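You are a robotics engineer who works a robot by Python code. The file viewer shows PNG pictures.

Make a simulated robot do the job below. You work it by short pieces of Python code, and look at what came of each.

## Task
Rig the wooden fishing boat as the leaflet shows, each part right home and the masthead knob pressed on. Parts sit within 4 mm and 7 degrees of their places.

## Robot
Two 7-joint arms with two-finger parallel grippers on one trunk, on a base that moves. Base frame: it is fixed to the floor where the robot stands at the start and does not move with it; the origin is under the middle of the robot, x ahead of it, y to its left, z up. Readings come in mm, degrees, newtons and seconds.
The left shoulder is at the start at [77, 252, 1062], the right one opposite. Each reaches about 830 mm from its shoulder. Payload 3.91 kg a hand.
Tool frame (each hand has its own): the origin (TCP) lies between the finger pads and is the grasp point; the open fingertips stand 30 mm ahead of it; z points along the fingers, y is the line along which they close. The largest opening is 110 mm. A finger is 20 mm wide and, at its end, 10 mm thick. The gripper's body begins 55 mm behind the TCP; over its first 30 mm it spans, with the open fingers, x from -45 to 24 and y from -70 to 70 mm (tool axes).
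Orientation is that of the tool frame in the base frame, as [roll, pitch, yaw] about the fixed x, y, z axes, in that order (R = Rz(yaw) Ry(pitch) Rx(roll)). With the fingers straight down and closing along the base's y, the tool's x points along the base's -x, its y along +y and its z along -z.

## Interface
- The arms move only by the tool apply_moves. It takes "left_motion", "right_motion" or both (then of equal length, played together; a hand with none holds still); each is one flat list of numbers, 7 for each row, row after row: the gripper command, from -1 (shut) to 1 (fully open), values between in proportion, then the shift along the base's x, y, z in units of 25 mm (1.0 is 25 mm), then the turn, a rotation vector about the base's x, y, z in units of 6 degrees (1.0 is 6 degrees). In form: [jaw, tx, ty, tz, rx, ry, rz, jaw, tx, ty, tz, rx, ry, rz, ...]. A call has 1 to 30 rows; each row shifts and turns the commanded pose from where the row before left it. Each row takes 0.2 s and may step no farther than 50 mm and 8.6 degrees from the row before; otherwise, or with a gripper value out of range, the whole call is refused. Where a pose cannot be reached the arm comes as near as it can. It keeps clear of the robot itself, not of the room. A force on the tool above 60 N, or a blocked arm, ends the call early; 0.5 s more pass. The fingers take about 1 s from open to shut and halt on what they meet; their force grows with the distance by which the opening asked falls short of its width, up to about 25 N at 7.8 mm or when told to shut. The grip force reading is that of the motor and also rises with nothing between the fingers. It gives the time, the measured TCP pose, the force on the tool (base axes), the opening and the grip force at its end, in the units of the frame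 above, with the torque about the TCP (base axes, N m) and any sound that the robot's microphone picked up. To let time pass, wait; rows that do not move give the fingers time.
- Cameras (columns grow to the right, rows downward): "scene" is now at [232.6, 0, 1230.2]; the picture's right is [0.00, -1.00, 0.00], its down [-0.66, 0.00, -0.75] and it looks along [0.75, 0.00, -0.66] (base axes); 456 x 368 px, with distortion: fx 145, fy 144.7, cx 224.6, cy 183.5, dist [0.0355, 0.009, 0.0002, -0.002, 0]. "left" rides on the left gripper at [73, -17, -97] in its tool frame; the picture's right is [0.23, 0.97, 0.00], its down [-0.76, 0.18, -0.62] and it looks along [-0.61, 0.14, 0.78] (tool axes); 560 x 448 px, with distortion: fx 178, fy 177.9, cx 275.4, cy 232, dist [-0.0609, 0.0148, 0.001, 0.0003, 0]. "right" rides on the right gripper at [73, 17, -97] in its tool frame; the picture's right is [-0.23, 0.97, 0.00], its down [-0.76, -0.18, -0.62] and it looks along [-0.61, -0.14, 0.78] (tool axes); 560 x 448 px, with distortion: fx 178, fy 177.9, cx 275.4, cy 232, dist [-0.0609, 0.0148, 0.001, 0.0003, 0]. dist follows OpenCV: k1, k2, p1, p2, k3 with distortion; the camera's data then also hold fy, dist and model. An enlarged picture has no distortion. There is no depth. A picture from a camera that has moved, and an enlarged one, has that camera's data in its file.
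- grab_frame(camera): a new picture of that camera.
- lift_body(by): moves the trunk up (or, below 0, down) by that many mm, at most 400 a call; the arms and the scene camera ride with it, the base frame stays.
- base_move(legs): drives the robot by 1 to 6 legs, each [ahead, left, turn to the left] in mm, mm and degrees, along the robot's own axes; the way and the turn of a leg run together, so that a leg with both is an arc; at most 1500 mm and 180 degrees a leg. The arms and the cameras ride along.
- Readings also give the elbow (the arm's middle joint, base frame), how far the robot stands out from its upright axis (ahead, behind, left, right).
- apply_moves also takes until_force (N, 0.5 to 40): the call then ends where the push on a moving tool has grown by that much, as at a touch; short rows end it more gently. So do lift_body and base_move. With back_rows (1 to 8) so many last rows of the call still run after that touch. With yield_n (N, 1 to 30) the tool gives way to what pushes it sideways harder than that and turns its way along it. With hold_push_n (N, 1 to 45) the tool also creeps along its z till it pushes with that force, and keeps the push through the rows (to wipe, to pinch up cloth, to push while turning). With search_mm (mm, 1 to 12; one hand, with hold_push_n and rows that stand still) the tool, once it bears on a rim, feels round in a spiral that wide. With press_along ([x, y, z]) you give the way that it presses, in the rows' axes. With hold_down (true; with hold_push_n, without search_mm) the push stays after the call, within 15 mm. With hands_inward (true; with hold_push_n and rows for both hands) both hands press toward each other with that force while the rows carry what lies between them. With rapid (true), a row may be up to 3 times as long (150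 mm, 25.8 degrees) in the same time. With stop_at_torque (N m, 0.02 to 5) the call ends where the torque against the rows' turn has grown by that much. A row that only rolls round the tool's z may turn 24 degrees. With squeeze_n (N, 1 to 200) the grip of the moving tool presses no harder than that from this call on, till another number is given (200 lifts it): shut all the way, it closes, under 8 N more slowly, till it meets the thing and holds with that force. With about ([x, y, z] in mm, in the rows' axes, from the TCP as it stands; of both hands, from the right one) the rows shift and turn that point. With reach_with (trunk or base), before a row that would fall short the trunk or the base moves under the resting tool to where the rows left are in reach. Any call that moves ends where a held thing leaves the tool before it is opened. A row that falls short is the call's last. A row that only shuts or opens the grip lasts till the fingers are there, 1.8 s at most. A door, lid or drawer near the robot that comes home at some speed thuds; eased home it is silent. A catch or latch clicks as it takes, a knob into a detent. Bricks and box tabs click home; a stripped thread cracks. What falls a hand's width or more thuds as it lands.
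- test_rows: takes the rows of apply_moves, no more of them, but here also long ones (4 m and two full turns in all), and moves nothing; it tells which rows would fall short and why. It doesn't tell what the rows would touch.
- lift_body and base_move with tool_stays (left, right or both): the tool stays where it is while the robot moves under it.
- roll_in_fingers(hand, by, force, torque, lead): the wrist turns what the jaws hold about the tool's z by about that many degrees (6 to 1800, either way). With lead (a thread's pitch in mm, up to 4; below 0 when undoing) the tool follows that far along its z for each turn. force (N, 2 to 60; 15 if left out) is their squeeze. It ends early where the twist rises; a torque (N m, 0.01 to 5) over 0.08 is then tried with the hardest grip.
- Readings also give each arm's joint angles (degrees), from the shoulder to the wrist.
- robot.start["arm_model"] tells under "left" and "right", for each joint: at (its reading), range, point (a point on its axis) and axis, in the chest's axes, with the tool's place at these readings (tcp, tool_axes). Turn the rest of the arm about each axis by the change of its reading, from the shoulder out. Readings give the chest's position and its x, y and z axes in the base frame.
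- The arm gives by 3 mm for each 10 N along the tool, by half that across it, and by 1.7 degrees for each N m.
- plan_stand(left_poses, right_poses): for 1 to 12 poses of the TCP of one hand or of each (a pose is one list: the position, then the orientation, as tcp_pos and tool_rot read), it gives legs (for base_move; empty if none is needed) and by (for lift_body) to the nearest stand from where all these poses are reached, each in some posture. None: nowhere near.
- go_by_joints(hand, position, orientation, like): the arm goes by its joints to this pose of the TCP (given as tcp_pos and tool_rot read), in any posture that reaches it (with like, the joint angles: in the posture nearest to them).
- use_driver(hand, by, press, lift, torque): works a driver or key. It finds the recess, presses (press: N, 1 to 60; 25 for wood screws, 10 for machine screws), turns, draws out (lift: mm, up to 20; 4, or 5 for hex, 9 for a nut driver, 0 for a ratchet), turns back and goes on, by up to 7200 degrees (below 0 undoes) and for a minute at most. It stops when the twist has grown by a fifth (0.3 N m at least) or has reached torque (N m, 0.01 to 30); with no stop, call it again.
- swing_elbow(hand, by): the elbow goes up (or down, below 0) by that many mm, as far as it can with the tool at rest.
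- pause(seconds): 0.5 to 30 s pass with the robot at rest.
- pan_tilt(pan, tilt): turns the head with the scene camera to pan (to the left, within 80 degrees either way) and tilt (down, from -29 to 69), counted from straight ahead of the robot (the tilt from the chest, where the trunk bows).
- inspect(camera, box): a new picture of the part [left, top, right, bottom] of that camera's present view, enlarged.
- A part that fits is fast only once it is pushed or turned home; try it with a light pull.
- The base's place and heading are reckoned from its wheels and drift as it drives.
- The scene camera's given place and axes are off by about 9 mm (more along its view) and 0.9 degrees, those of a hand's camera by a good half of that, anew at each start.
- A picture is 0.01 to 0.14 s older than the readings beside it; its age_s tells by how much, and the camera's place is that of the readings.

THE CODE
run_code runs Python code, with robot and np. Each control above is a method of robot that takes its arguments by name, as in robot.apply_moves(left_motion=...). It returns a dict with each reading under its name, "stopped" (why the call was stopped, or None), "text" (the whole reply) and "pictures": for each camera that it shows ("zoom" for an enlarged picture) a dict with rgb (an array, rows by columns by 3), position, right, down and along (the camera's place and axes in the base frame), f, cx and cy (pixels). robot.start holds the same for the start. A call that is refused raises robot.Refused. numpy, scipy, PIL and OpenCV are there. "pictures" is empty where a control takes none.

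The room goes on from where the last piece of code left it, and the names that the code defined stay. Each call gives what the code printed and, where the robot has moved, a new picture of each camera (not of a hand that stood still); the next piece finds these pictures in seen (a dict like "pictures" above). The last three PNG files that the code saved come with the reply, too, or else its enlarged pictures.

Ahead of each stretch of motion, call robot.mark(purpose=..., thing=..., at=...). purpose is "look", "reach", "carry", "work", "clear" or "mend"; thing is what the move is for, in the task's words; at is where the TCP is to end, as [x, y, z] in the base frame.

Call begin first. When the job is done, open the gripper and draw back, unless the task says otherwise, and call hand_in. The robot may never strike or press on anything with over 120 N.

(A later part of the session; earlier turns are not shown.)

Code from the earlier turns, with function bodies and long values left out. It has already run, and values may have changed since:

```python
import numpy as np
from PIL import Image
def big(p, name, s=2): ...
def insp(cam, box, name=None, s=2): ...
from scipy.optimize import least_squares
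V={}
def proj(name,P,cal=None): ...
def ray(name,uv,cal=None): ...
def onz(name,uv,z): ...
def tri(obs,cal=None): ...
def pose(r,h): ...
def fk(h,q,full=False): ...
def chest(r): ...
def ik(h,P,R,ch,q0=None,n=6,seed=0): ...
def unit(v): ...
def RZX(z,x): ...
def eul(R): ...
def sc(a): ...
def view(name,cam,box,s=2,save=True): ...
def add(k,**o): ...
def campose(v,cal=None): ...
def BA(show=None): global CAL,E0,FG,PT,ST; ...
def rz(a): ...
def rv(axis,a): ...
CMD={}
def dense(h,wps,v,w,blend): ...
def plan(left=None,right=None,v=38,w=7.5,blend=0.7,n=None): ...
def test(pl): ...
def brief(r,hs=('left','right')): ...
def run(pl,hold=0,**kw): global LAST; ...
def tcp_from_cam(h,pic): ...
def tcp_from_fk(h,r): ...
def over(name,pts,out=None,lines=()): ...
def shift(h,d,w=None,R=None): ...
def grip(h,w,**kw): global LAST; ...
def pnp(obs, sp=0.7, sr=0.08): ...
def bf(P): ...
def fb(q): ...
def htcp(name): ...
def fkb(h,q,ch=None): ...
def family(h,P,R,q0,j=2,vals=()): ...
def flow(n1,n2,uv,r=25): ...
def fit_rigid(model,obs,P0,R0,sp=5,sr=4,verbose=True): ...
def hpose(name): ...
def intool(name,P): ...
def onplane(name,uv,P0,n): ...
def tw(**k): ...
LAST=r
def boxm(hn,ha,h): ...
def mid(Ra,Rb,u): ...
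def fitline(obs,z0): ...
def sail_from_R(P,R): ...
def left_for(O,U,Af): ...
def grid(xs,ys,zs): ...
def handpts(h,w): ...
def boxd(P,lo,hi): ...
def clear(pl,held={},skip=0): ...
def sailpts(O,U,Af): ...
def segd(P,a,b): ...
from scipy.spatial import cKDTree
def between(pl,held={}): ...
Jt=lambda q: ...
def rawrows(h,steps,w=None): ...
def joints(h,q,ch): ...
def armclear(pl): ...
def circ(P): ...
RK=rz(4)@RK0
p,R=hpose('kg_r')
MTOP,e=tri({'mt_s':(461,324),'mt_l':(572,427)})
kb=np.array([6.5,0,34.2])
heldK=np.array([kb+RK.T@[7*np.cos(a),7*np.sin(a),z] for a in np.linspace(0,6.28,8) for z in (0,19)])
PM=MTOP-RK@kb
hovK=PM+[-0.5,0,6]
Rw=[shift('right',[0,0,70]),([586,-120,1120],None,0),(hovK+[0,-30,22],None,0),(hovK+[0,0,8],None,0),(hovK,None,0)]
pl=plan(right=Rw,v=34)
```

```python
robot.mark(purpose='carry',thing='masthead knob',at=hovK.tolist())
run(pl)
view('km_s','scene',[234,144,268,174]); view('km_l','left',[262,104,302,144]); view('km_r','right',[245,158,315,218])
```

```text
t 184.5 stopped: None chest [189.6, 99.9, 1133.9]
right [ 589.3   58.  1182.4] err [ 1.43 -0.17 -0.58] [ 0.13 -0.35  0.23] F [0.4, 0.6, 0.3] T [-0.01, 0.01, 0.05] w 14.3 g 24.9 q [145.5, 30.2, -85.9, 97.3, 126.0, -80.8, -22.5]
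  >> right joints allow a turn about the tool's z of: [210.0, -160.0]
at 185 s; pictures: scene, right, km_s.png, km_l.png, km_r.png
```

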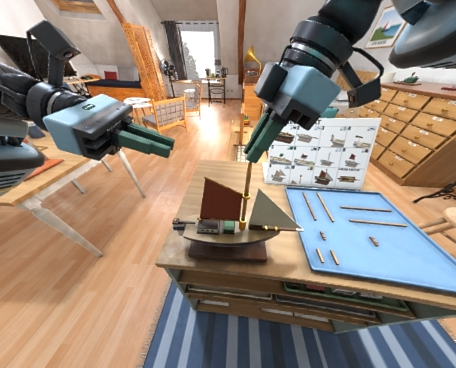

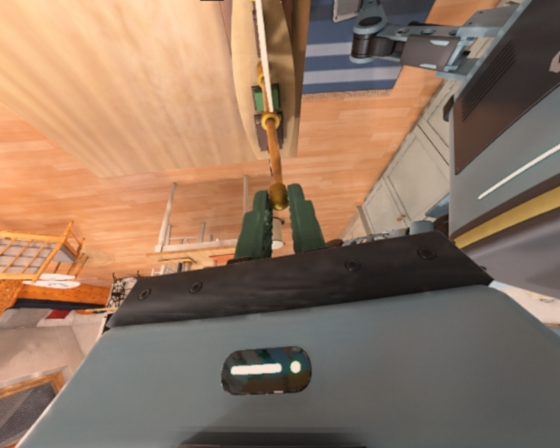

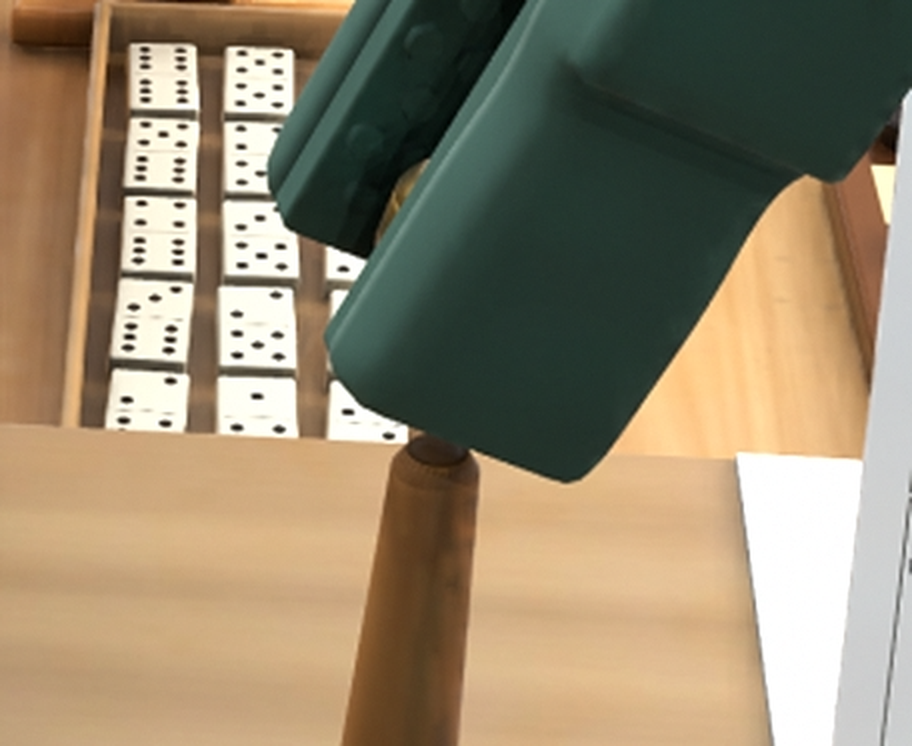

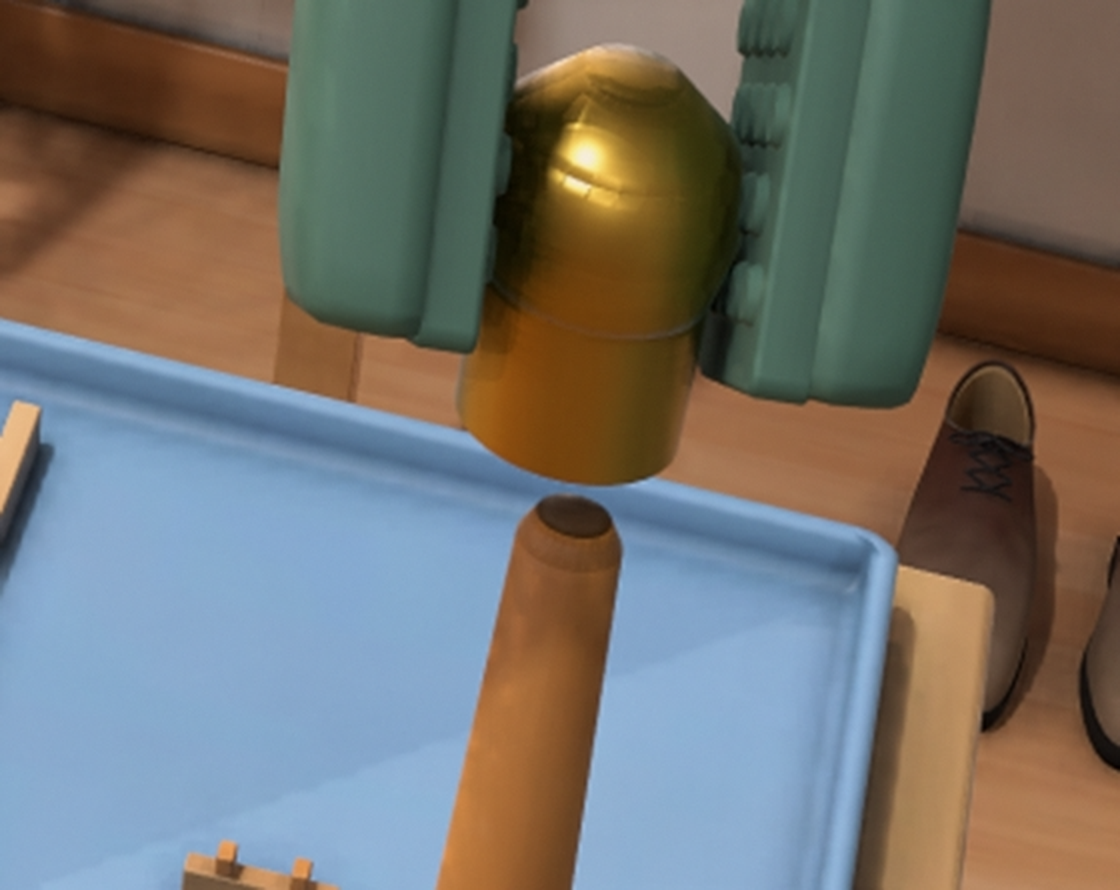

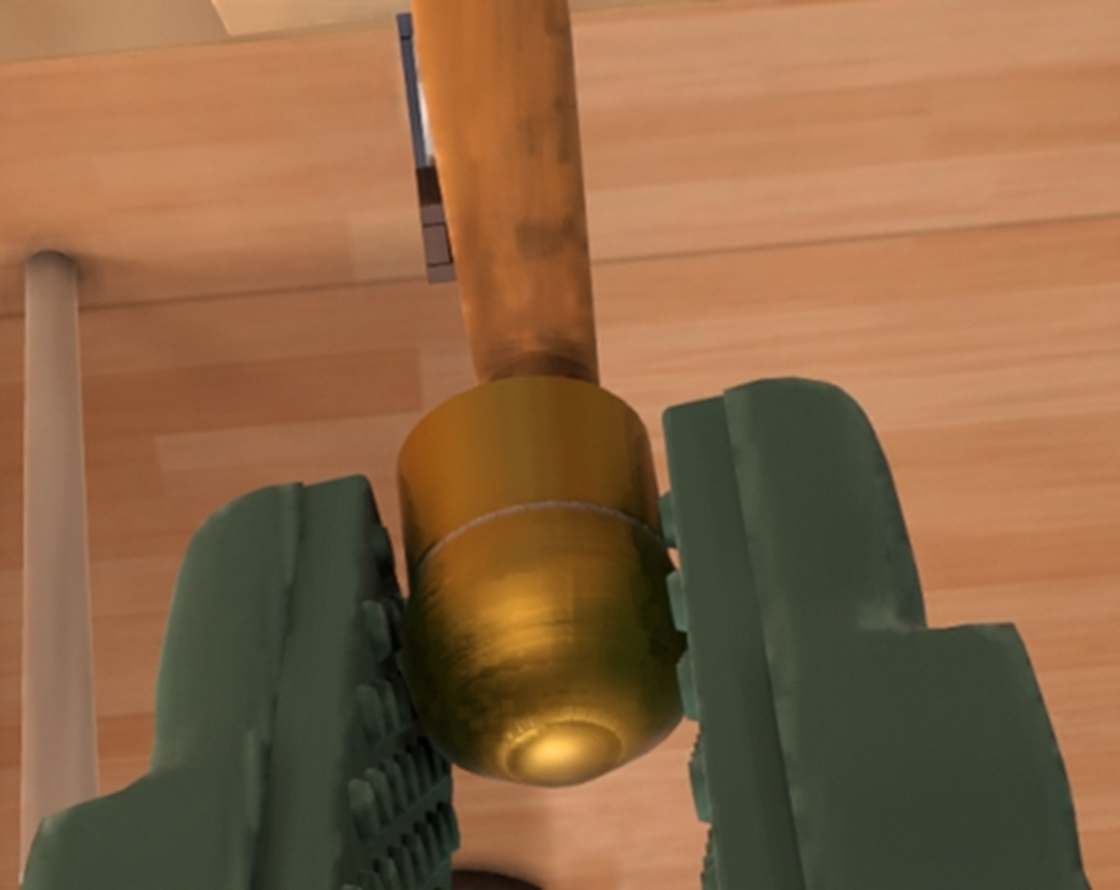

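```python
def ringres(nm,uvs,C,r):
    return [np.linalg.norm((onz(nm,u,C[2])-C)[:2])-r for u in uvs]
kL=[(457,400),(468,432),(510,464),(560,482),(610,486),(655,476),(676,457)]
kR=[(398,470),(412,428),(460,393),(535,376),(595,385),(635,412),(648,448)]
sL=[(497,287),(540,318),(590,334),(640,337),(690,328)]
sR=[(420,560),(470,522),(540,504),(600,509),(655,532)]
mL=[(536,511),(574,495),(612,521),(576,537),(548,530),(600,502)]
mLc=[(515,535),(535,560),(575,571),(610,565),(622,548)]
mRc=[(478,368),(497,347),(535,338),(572,344),(596,366)]
mRt=[(505,372),(535,357),(568,366)]
def res(x):
    d=x[:3]; ML=MTOP+x[3:6]; MR=MTOP+x[6:9]; rk,rs,hs,rt,rc,hc=x[9:15]
    r=ringres('km_l',kL,ML+d,rk)+ringres('km_r',kR,MR+d,rk)+ringres('km_l',sL,ML+d+[0,0,hs],rs)+ringres('km_r',sR,MR+d+[0,0,hs],rs)
    r+=ringres('km_l',mL,ML,rt)+ringres('km_l',mLc,ML-[0,0,hc],rc)+ringres('km_r',mRc,MR-[0,0,hc],rc)+ringres('km_r',mRt,MR,rt)
    return np.r_[np.array(r)/.15,x[3:9]/1.5,(rk-7)/.2]
s=least_squares(res,np.r_[0,0,6,np.zeros(6),7,7.1,9,2.2,3.3,2]); print(s.x.round(2)); print(np.sqrt(np.diag(np.linalg.inv(s.jac.T@s.jac)))[:3],np.abs(s.fun).max())
p,R=hpose('km_r'); print('knob bottom by hand',p+R@kb,'mast top scene',onz('km_s',(438,450),MTOP[2]))
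for t in ([10,7.2,30],[-10,7.2,30],[10,-7.2,30],[-10,-7.2,30],[10,17.2,30],[-10,17.2,30]): print(t,proj('km_s',p+R@t))
view('km_l2','left',[250,100,320,225])
```

```text
[ 1.18 -0.57  5.3  -0.46  0.3  -0.69 -1.6  -1.32 -0.62  6.94  7.15  8.61  2.53  3.31  1.37]
[0.07 0.09 0.09] 2.8570570023887587
knob bottom by hand [ 587.18   64.36 1148.51] mast top scene [ 589.02   66.72 1143.24]
[10, 7.2, 30] [573.07 426.22]
[-10, 7.2, 30] [339.32 337.7 ]
[10, -7.2, 30] [527.41 323.09]
[-10, -7.2, 30] [301.89 235.56]
[10, 17.2, 30] [607.03 502.92]
[-10, 17.2, 30] [367.21 413.81]
at 185 s; pictures: km_l2.png
```

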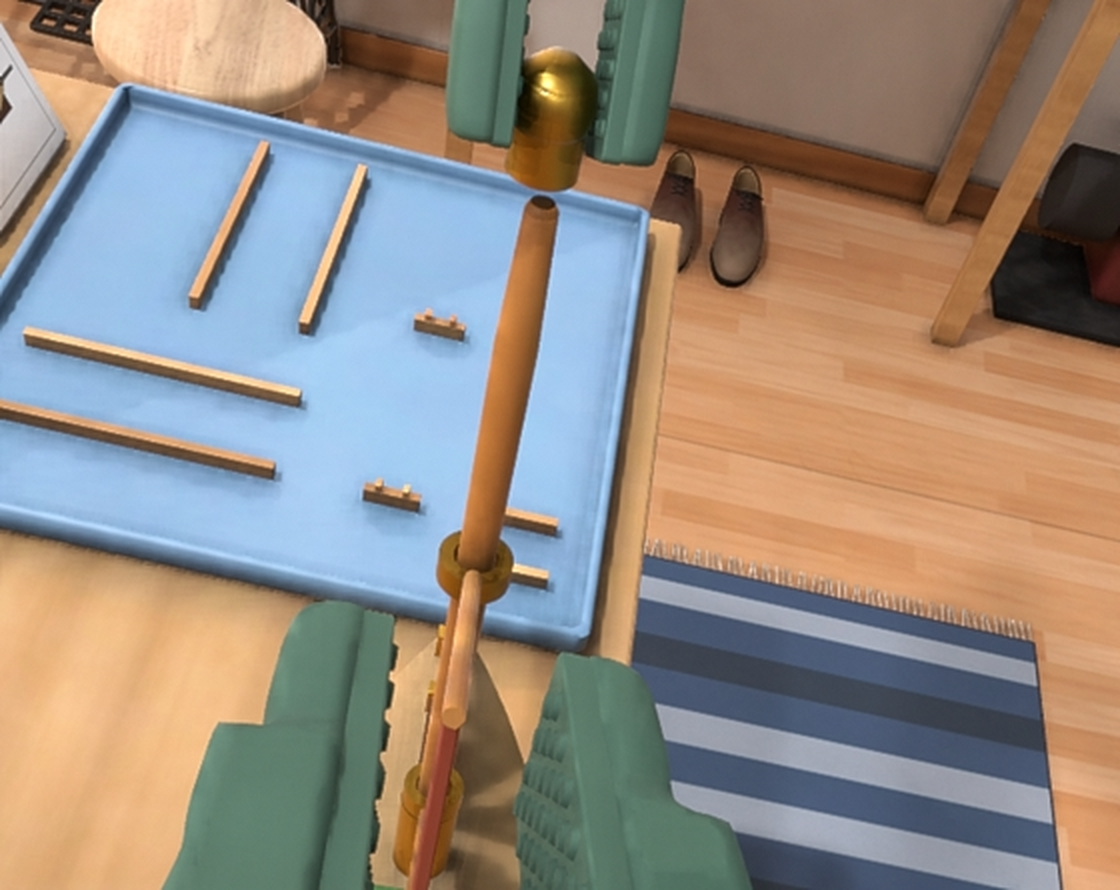

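```python
robot.mark(purpose='carry',thing='masthead knob',at=(CMD['right'][0]+[-1.2,0.6,-15]).tolist())
st=[[-.6,.3,-.5],[-.6,.3,-1.0],[0,0,-1.5],[0,0,-1.5]]+[[0,0,-1.5]]*10
z0=pose(LAST,'right')[0][2]
r=run(rawrows('right',np.array(st,float)),until_force=3)
print('went down',z0-pose(LAST,'right')[0][2])
view('kp_s','scene',[234,144,268,174]); view('kp_l','left',[262,104,302,144]); view('kp_r','right',[245,158,315,218])
```

```text
t 187.5 stopped: stopped in row 13 (right hand): the force on the tool changed by as much as was asked; the commanded pose now lies on the row's line, as far along as the tool got chest [189.5, 99.9, 1133.9]
right [ 587.2   56.5 1169.7] err [0. 0. 0.] [0. 0. 0.] F [-1.1, 0.7, 1.0] T [0.04, 0.02, -0.01] w 14.3 g 24.6 q [144.2, 31.0, -86.1, 99.3, 124.8, -79.6, -21.9]
  >> right joints allow a turn about the tool's z of: [210.0, -160.0]
  >> heard: snap
  >> stopped in row 13 (right hand): the force on the tool changed by as much as was asked; the commanded pose now lies on the row's line, as far along as the tool got
went down 12.700000000000045
at 188 s; pictures: scene, right, kp_s.png, kp_l.png, kp_r.png
```

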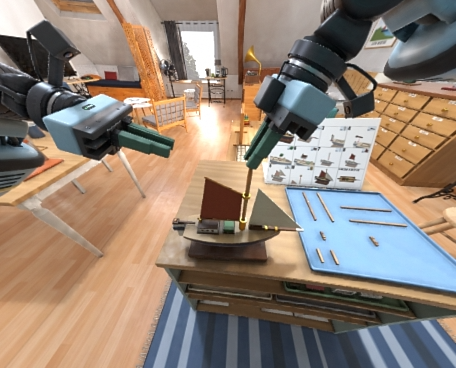

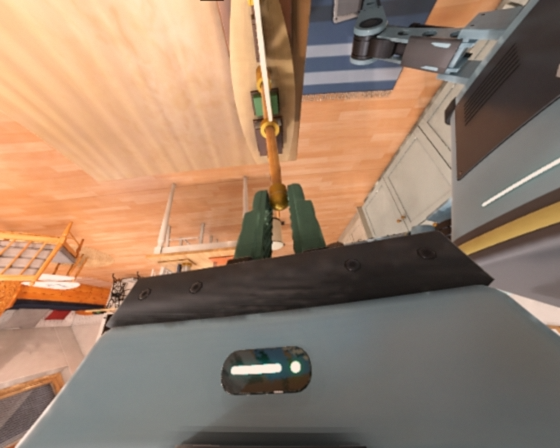

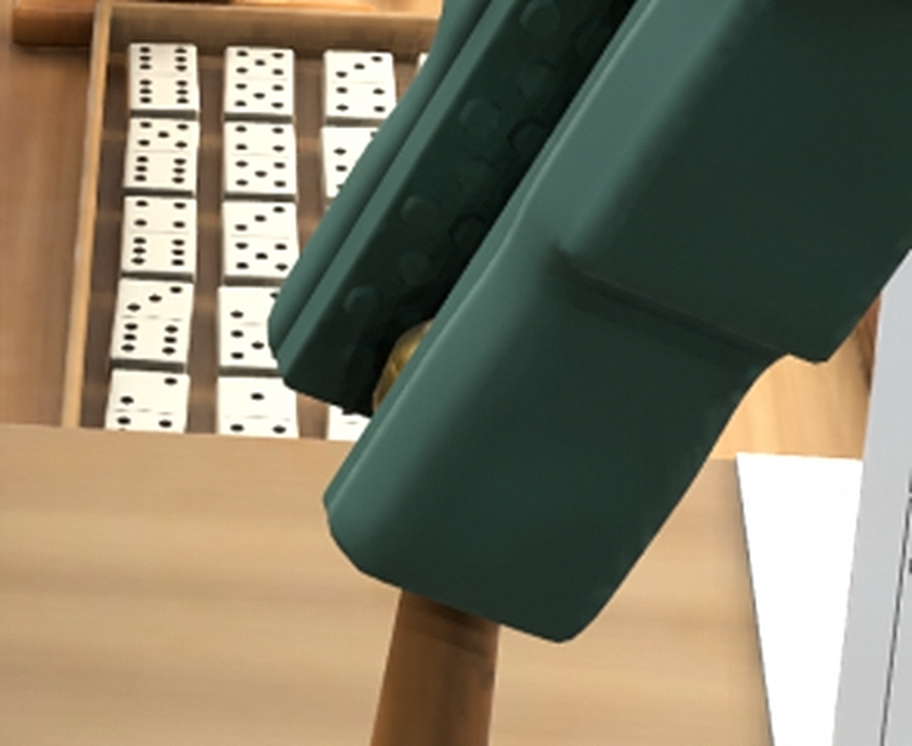

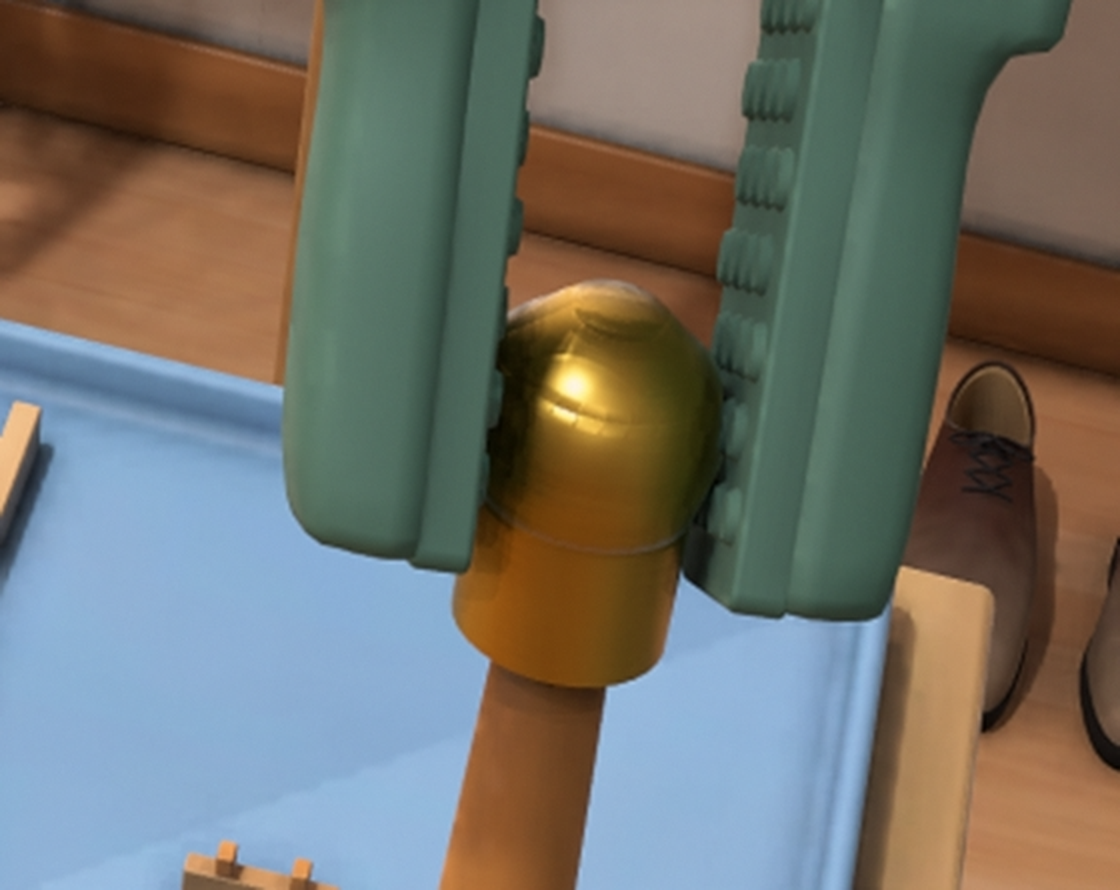

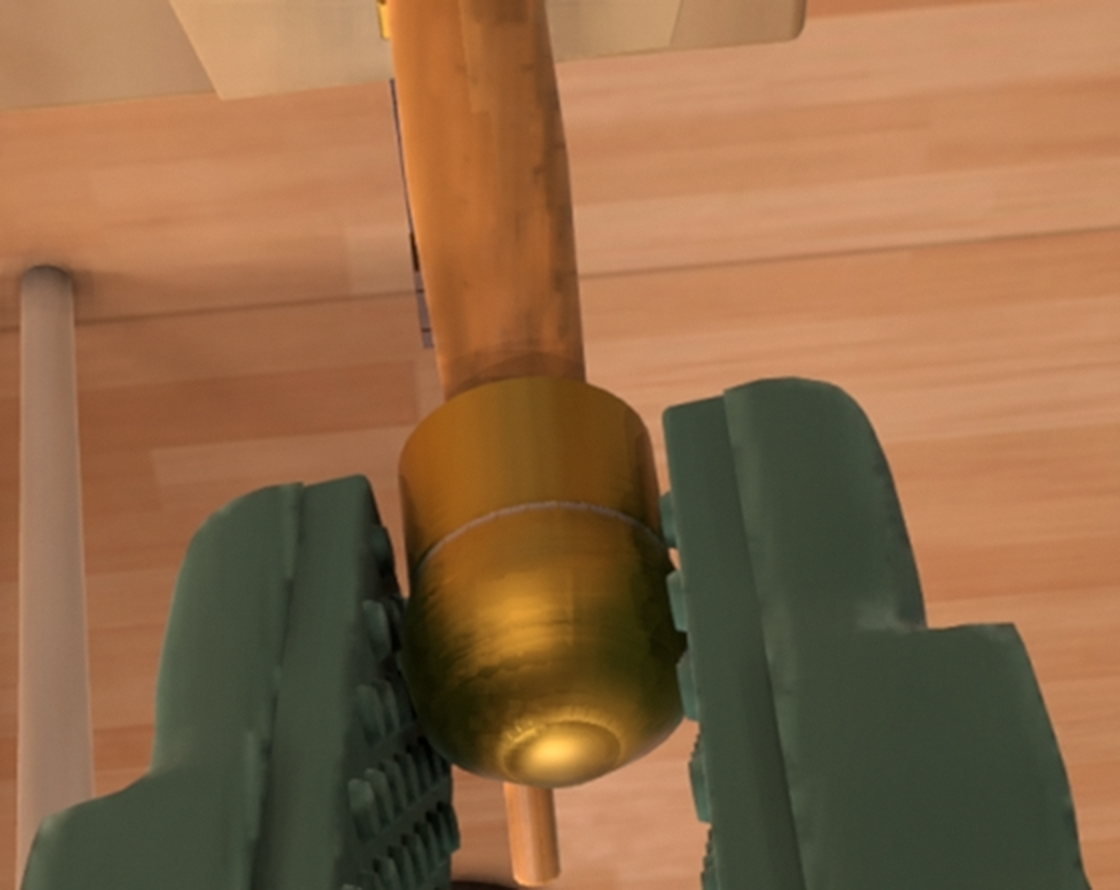

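```python
robot.mark(purpose='work',thing='masthead knob',at=(CMD['right'][0]+[0,0,-2]).tolist())
pA=CMD['right'][0].copy()
r=run(rawrows('right',np.array([[0,0,-1.]]*5)),until_force=8)
view('kq_l','left',[262,104,302,144],save=False); view('kq_l2','left',[255,110,305,175]); view('kq_r','right',[245,118,315,218])
print(CMD['right'][0]-pA)
```

```text
t 189.2 stopped: stopped in row 5 (right hand): the force on the tool changed by as much as was asked; the commanded pose now lies on the row's line, as far along as the tool got chest [189.4, 99.9, 1133.9]
right [ 587.1   56.5 1169.7] err [0. 0. 0.] [0. 0. 0.] F [0.1, -0.7, -0.7] T [-0.01, 0.04, -0.02] w 14.3 g 24.8 q [144.1, 31.0, -85.9, 99.3, 124.7, -79.7, -21.8]
  >> right joints allow a turn about the tool's z of: [210.0, -160.0]
  >> stopped in row 5 (right hand): the force on the tool changed by as much as was asked; the commanded pose now lies on the row's line, as far along as the tool got
[-0.1  0.   0. ]
at 189 s; pictures: scene, kq_l2.png, kq_r.png
```

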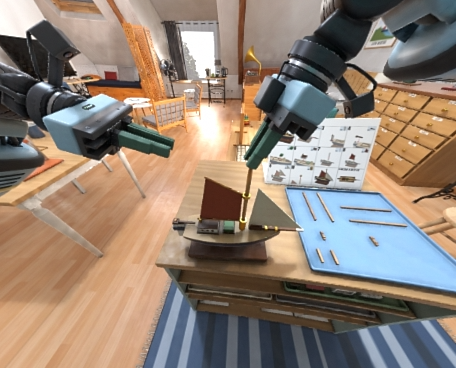

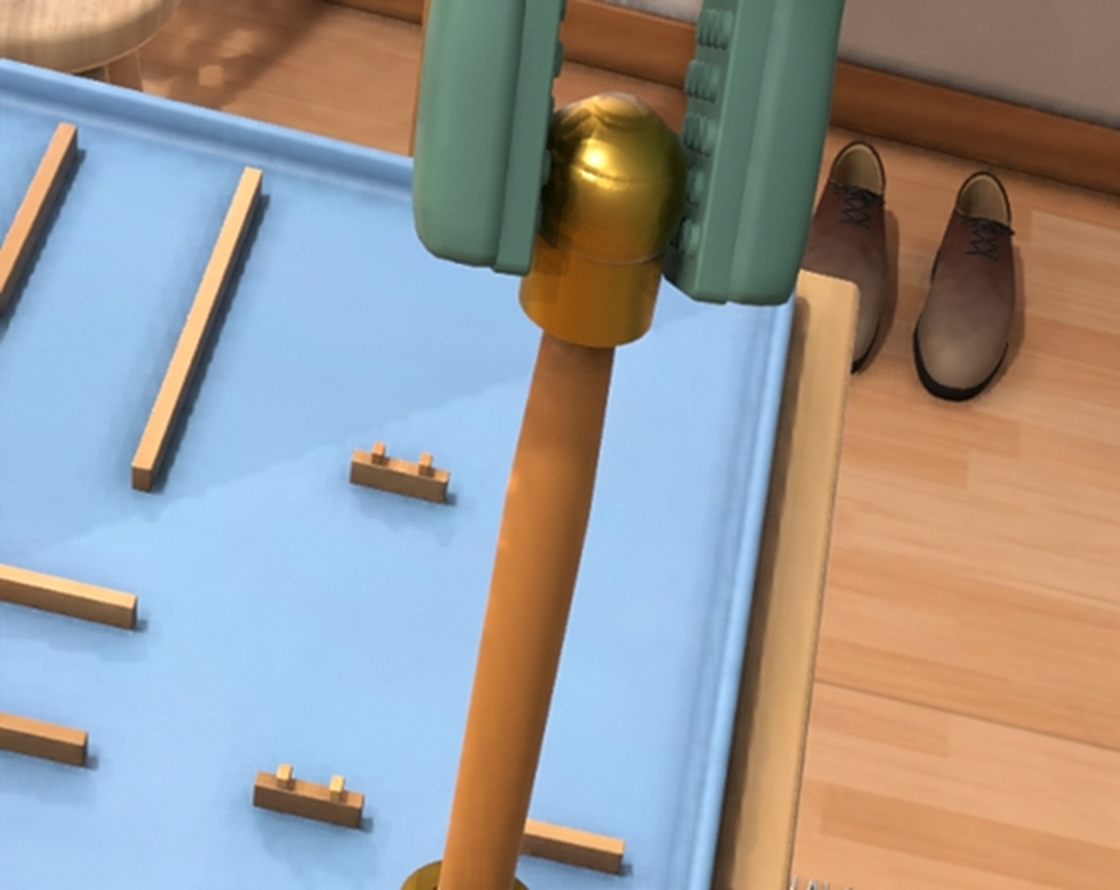

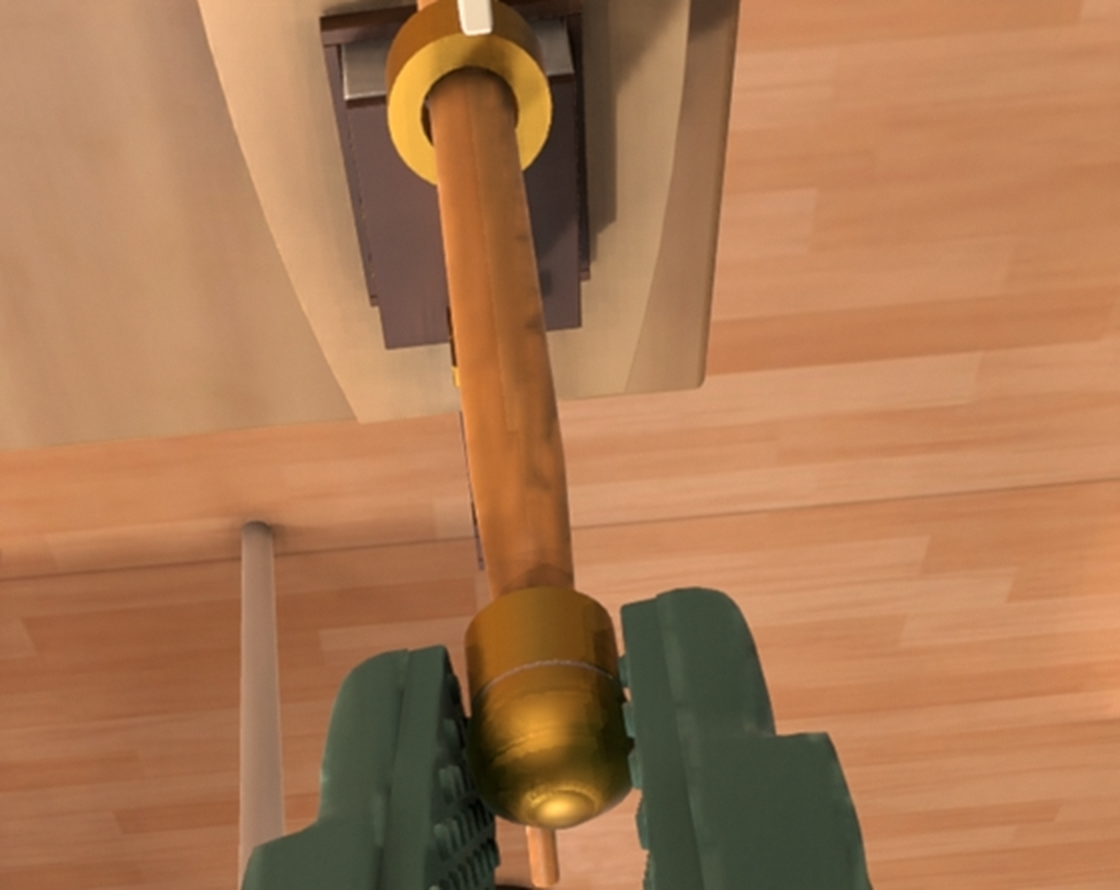

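```python
robot.mark(purpose='work',thing='masthead knob',at=(CMD['right'][0]+[0,0,3]).tolist())
view('kq_r3','right',[255,150,305,200],save=False)
r=run(rawrows('right',np.array([[0,0,1.]]*3)),until_force=3)
view('kr_l2','left',[255,110,305,175]); view('kr_r','right',[245,118,315,218]); view('kr_r3','right',[255,150,305,200],save=False)
Image.fromarray(np.concatenate([V['kq_r3']['img'][:,300:820],V['kr_r3']['img'][:,300:820]],1)).save('cmp.png')
```

```text
t 190.1 stopped: None chest [189.6, 99.9, 1133.9]
right [ 588.6   57.  1171.9] err [ 1.5  0.5 -0.8] [0. 0. 0.] F [0.1, -0.7, -0.3] T [-0.02, 0.02, 0.0] w 14.3 g 24.9 q [144.2, 30.8, -85.7, 98.7, 124.8, -80.1, -22.0]
  >> right joints allow a turn about the tool's z of: [210.0, -160.0]
at 190 s; pictures: scene, kr_l2.png, kr_r.png, cmp.png
```

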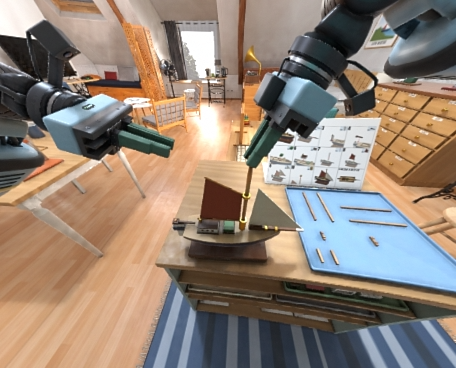

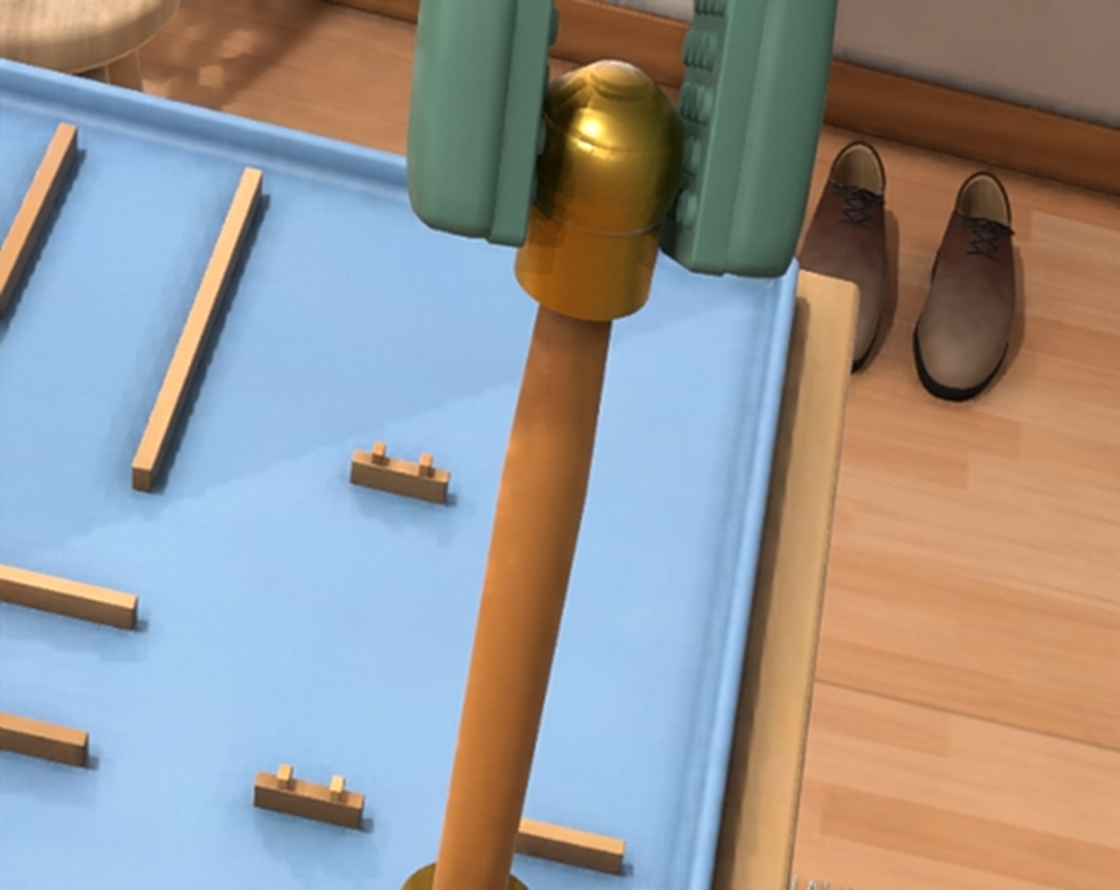

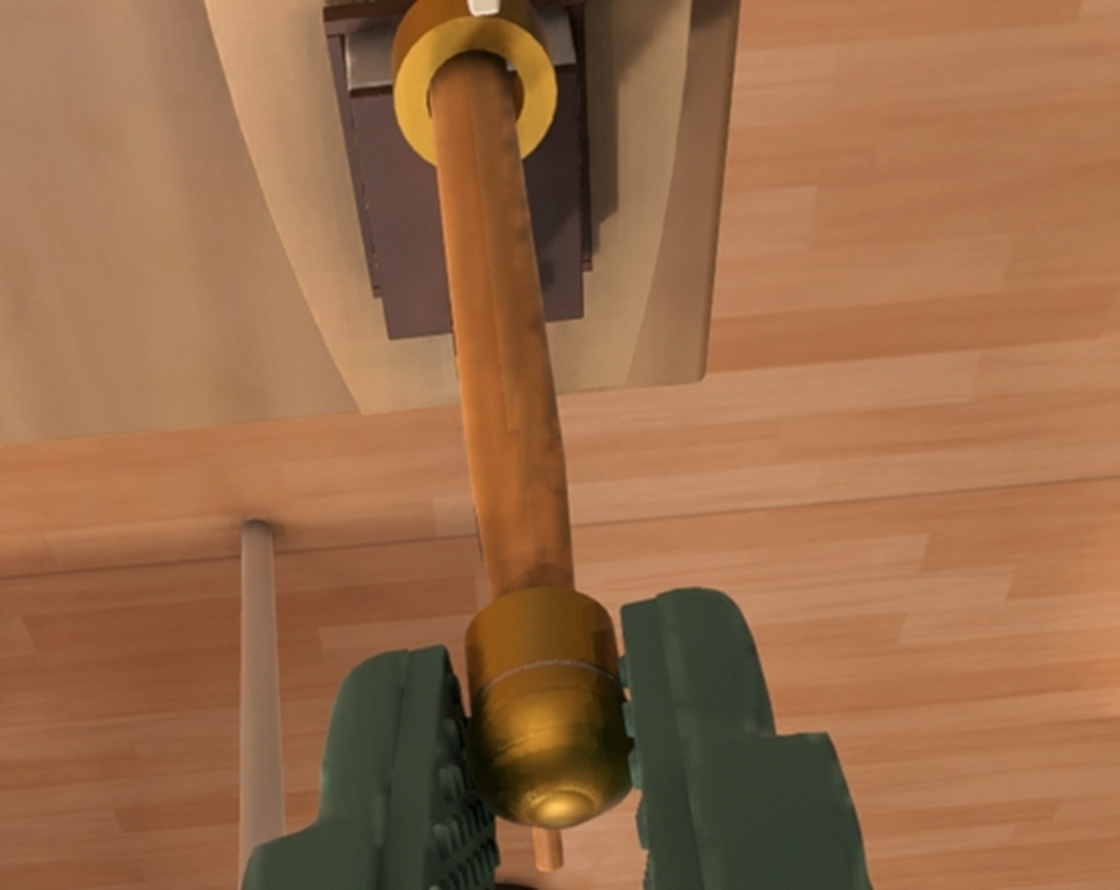

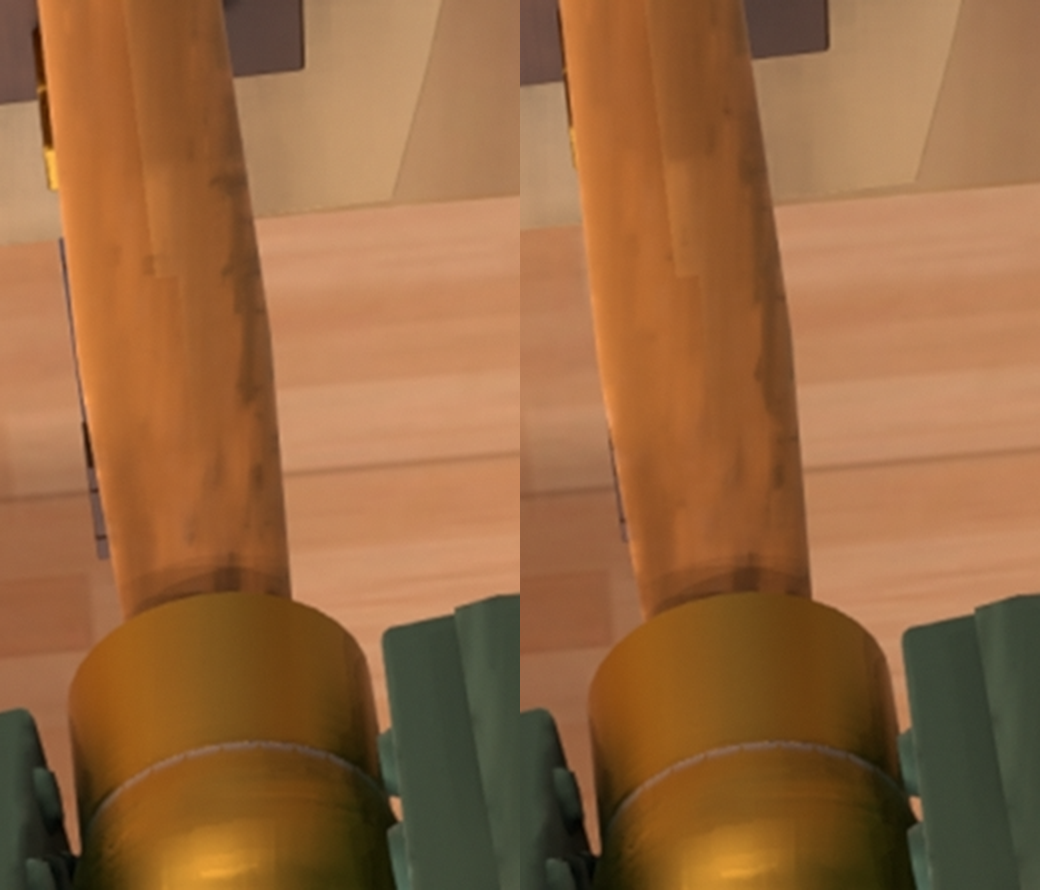

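```python
robot.mark(purpose='work',thing='masthead knob',at=(CMD['right'][0]+[0,0,-3]).tolist())
r=run(rawrows('right',np.array([[-.2,0,-1.5],[-.2,0,-1.2],[0,0,-1],[0,0,-1],[0,0,-1]])),until_force=3)
zt=CMD['right'][1][:,2]; end=np.array([560,-110,1235.])
robot.mark(purpose='clear',thing='masthead knob',at=end.tolist())
grip('right',34)
pl=plan(right=[shift('right',-zt*42,40),(end,RK,50)],v=30); test(pl); clear(pl)
run(pl)
view('f_s','scene',[170,140,315,275]); view('f_l','left',[235,95,325,265]); view('f_s2','scene',[234,144,268,174])
```

```text
t 191.7 stopped: stopped in row 5 (right hand): the force on the tool changed by as much as was asked; the commanded pose now lies on the row's line, as far along as the tool got chest [189.5, 100.0, 1133.9]
right [ 587.6   57.2 1170.2] err [0. 0. 0.] [0. 0. 0.] F [0.3, -0.2, 0.6] T [-0.01, -0.02, 0.01] w 14.3 g 25.2 q [143.9, 30.9, -85.6, 99.2, 124.5, -79.9, -21.7]
  >> right joints allow a turn about the tool's z of: [210.0, -160.0]
  >> stopped in row 5 (right hand): the force on the tool changed by as much as was asked; the commanded pose now lies on the row's line, as far along as the tool got
t 192.3 stopped: None chest [189.6, 99.9, 1133.9]
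right [ 587.6   57.2 1170.2] err [0. 0. 0.] [0. 0. 0.] F [-0.4, -0.1, 0.6] T [0.02, -0.01, 0.03] w 34.1 g 0.1 q [143.9, 30.9, -85.7, 99.3, 124.5, -79.9, -21.7]
  >> right joints allow a turn about the tool's z of: [210.0, -160.0]
{'right': 9} every row is in reach
right hand {'mast': (12, 0), 'hull': (219, 0), 'deck': (175, 0), 'leaflet': (999, 0), 'sail': (75, 0), 'jib': (61, 0)}
t 194.7 stopped: None chest [189.5, 99.7, 1136.0]
right [ 558.4 -110.6 1234.1] err [-1.6 -0.6 -0.9] [ 0.2   0.01 -0.3 ] F [0.2, -0.2, 1.5] T [0.0, -0.01, -0.02] w 50.5 g 0.0 q [147.7, 52.4, -79.0, 100.8, 132.1, -98.0, -31.3]
  >> right joints allow a turn about the tool's z of: [210.0, -150.0]
at 195 s; pictures: scene, right, f_s.png, f_l.png, f_s2.png
```

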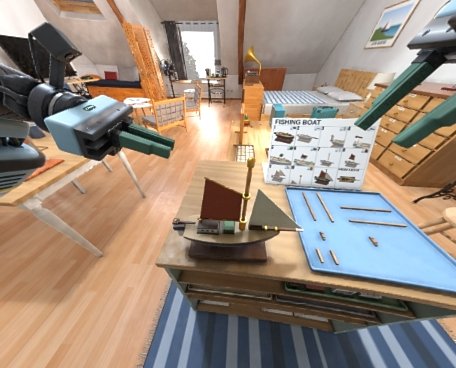

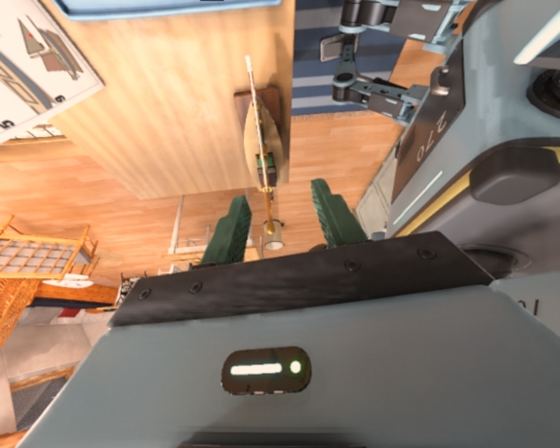

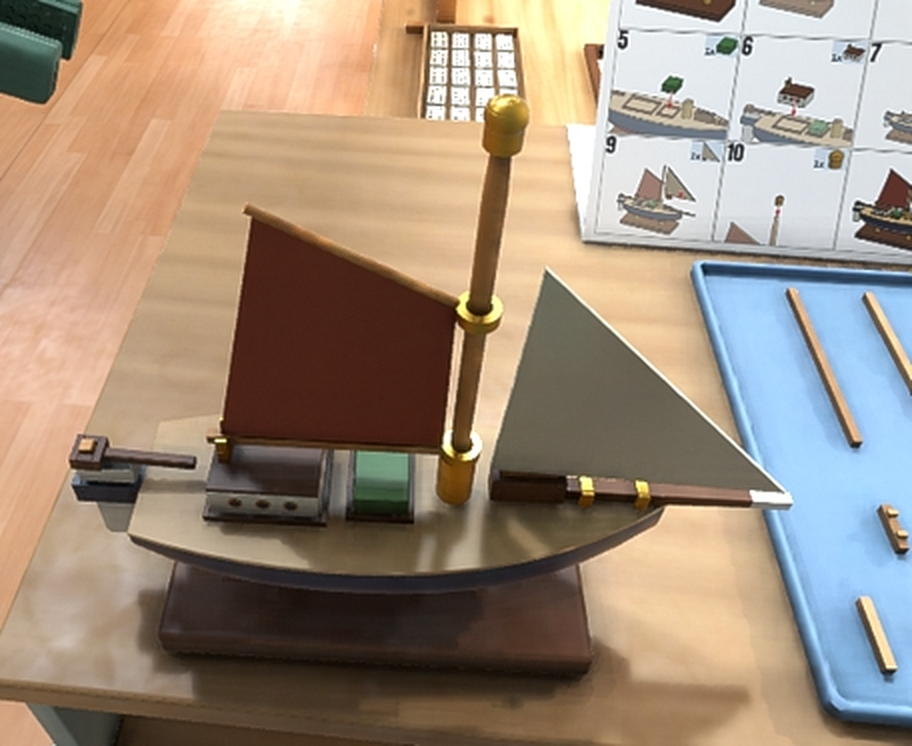

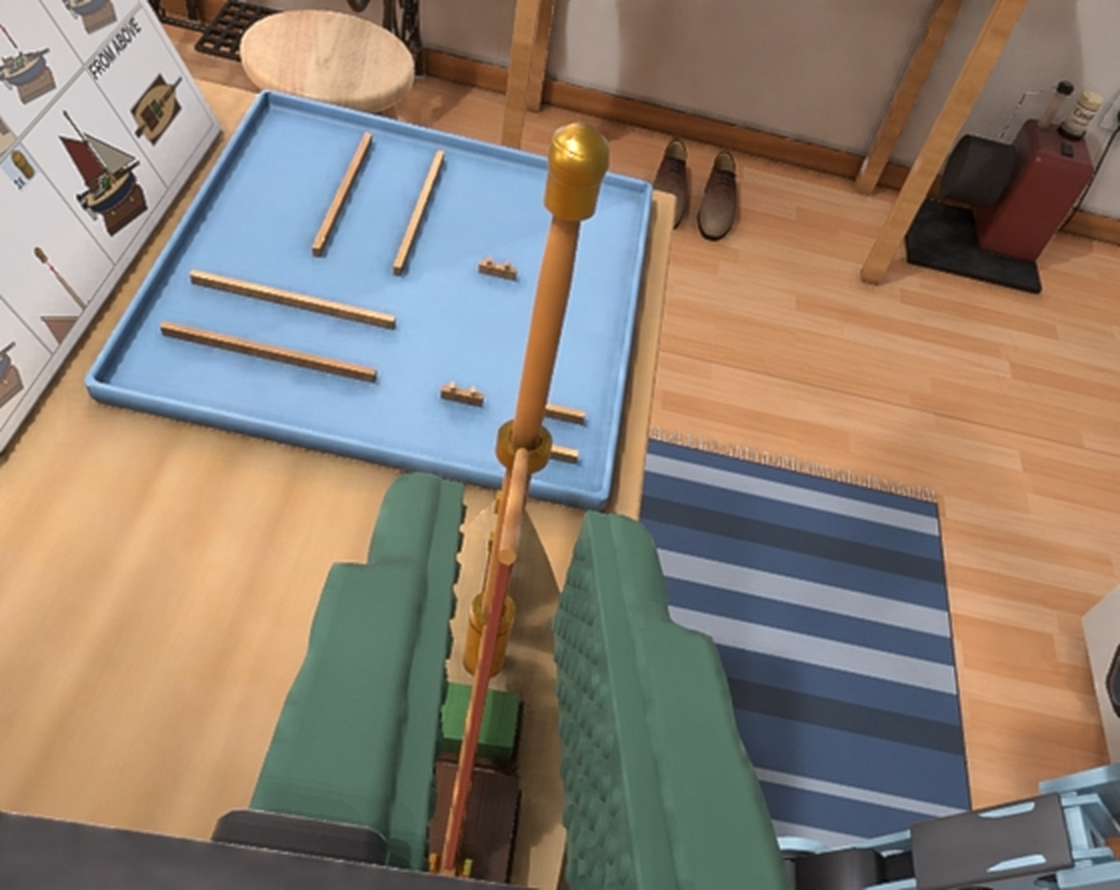

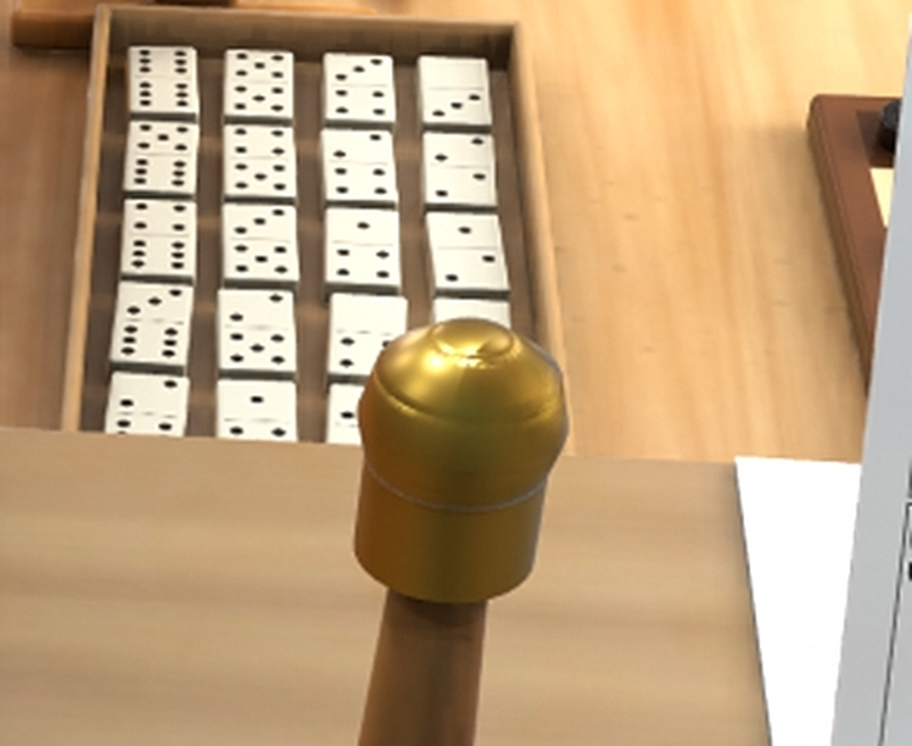

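```python
view('g1','scene',[168,208,222,252]); view('g2','scene',[212,205,268,245]); view('g3','right',[222,50,302,240]); view('g4','left',[262,104,302,144],save=False)
cs,rs=circ(np.array([onz('f_s2',u,1135.2) for u in [(357,556),(385,586),(430,601),(480,600),(520,585),(534,566)]])); print(cs,rs)
print('pip',*(lambda t:(t[0],t[1],bf(t[0])))(tri({'f_s2':(473,340),'f_l':(581,133)})))
```

```text
[588.64  65.19] 6.959411756392262
pip [ 587.97   65.6  1153.68] [0.83 0.83] [  0.17  -0.36 234.28]
at 195 s; pictures: g1.png, g2.png, g3.png
```

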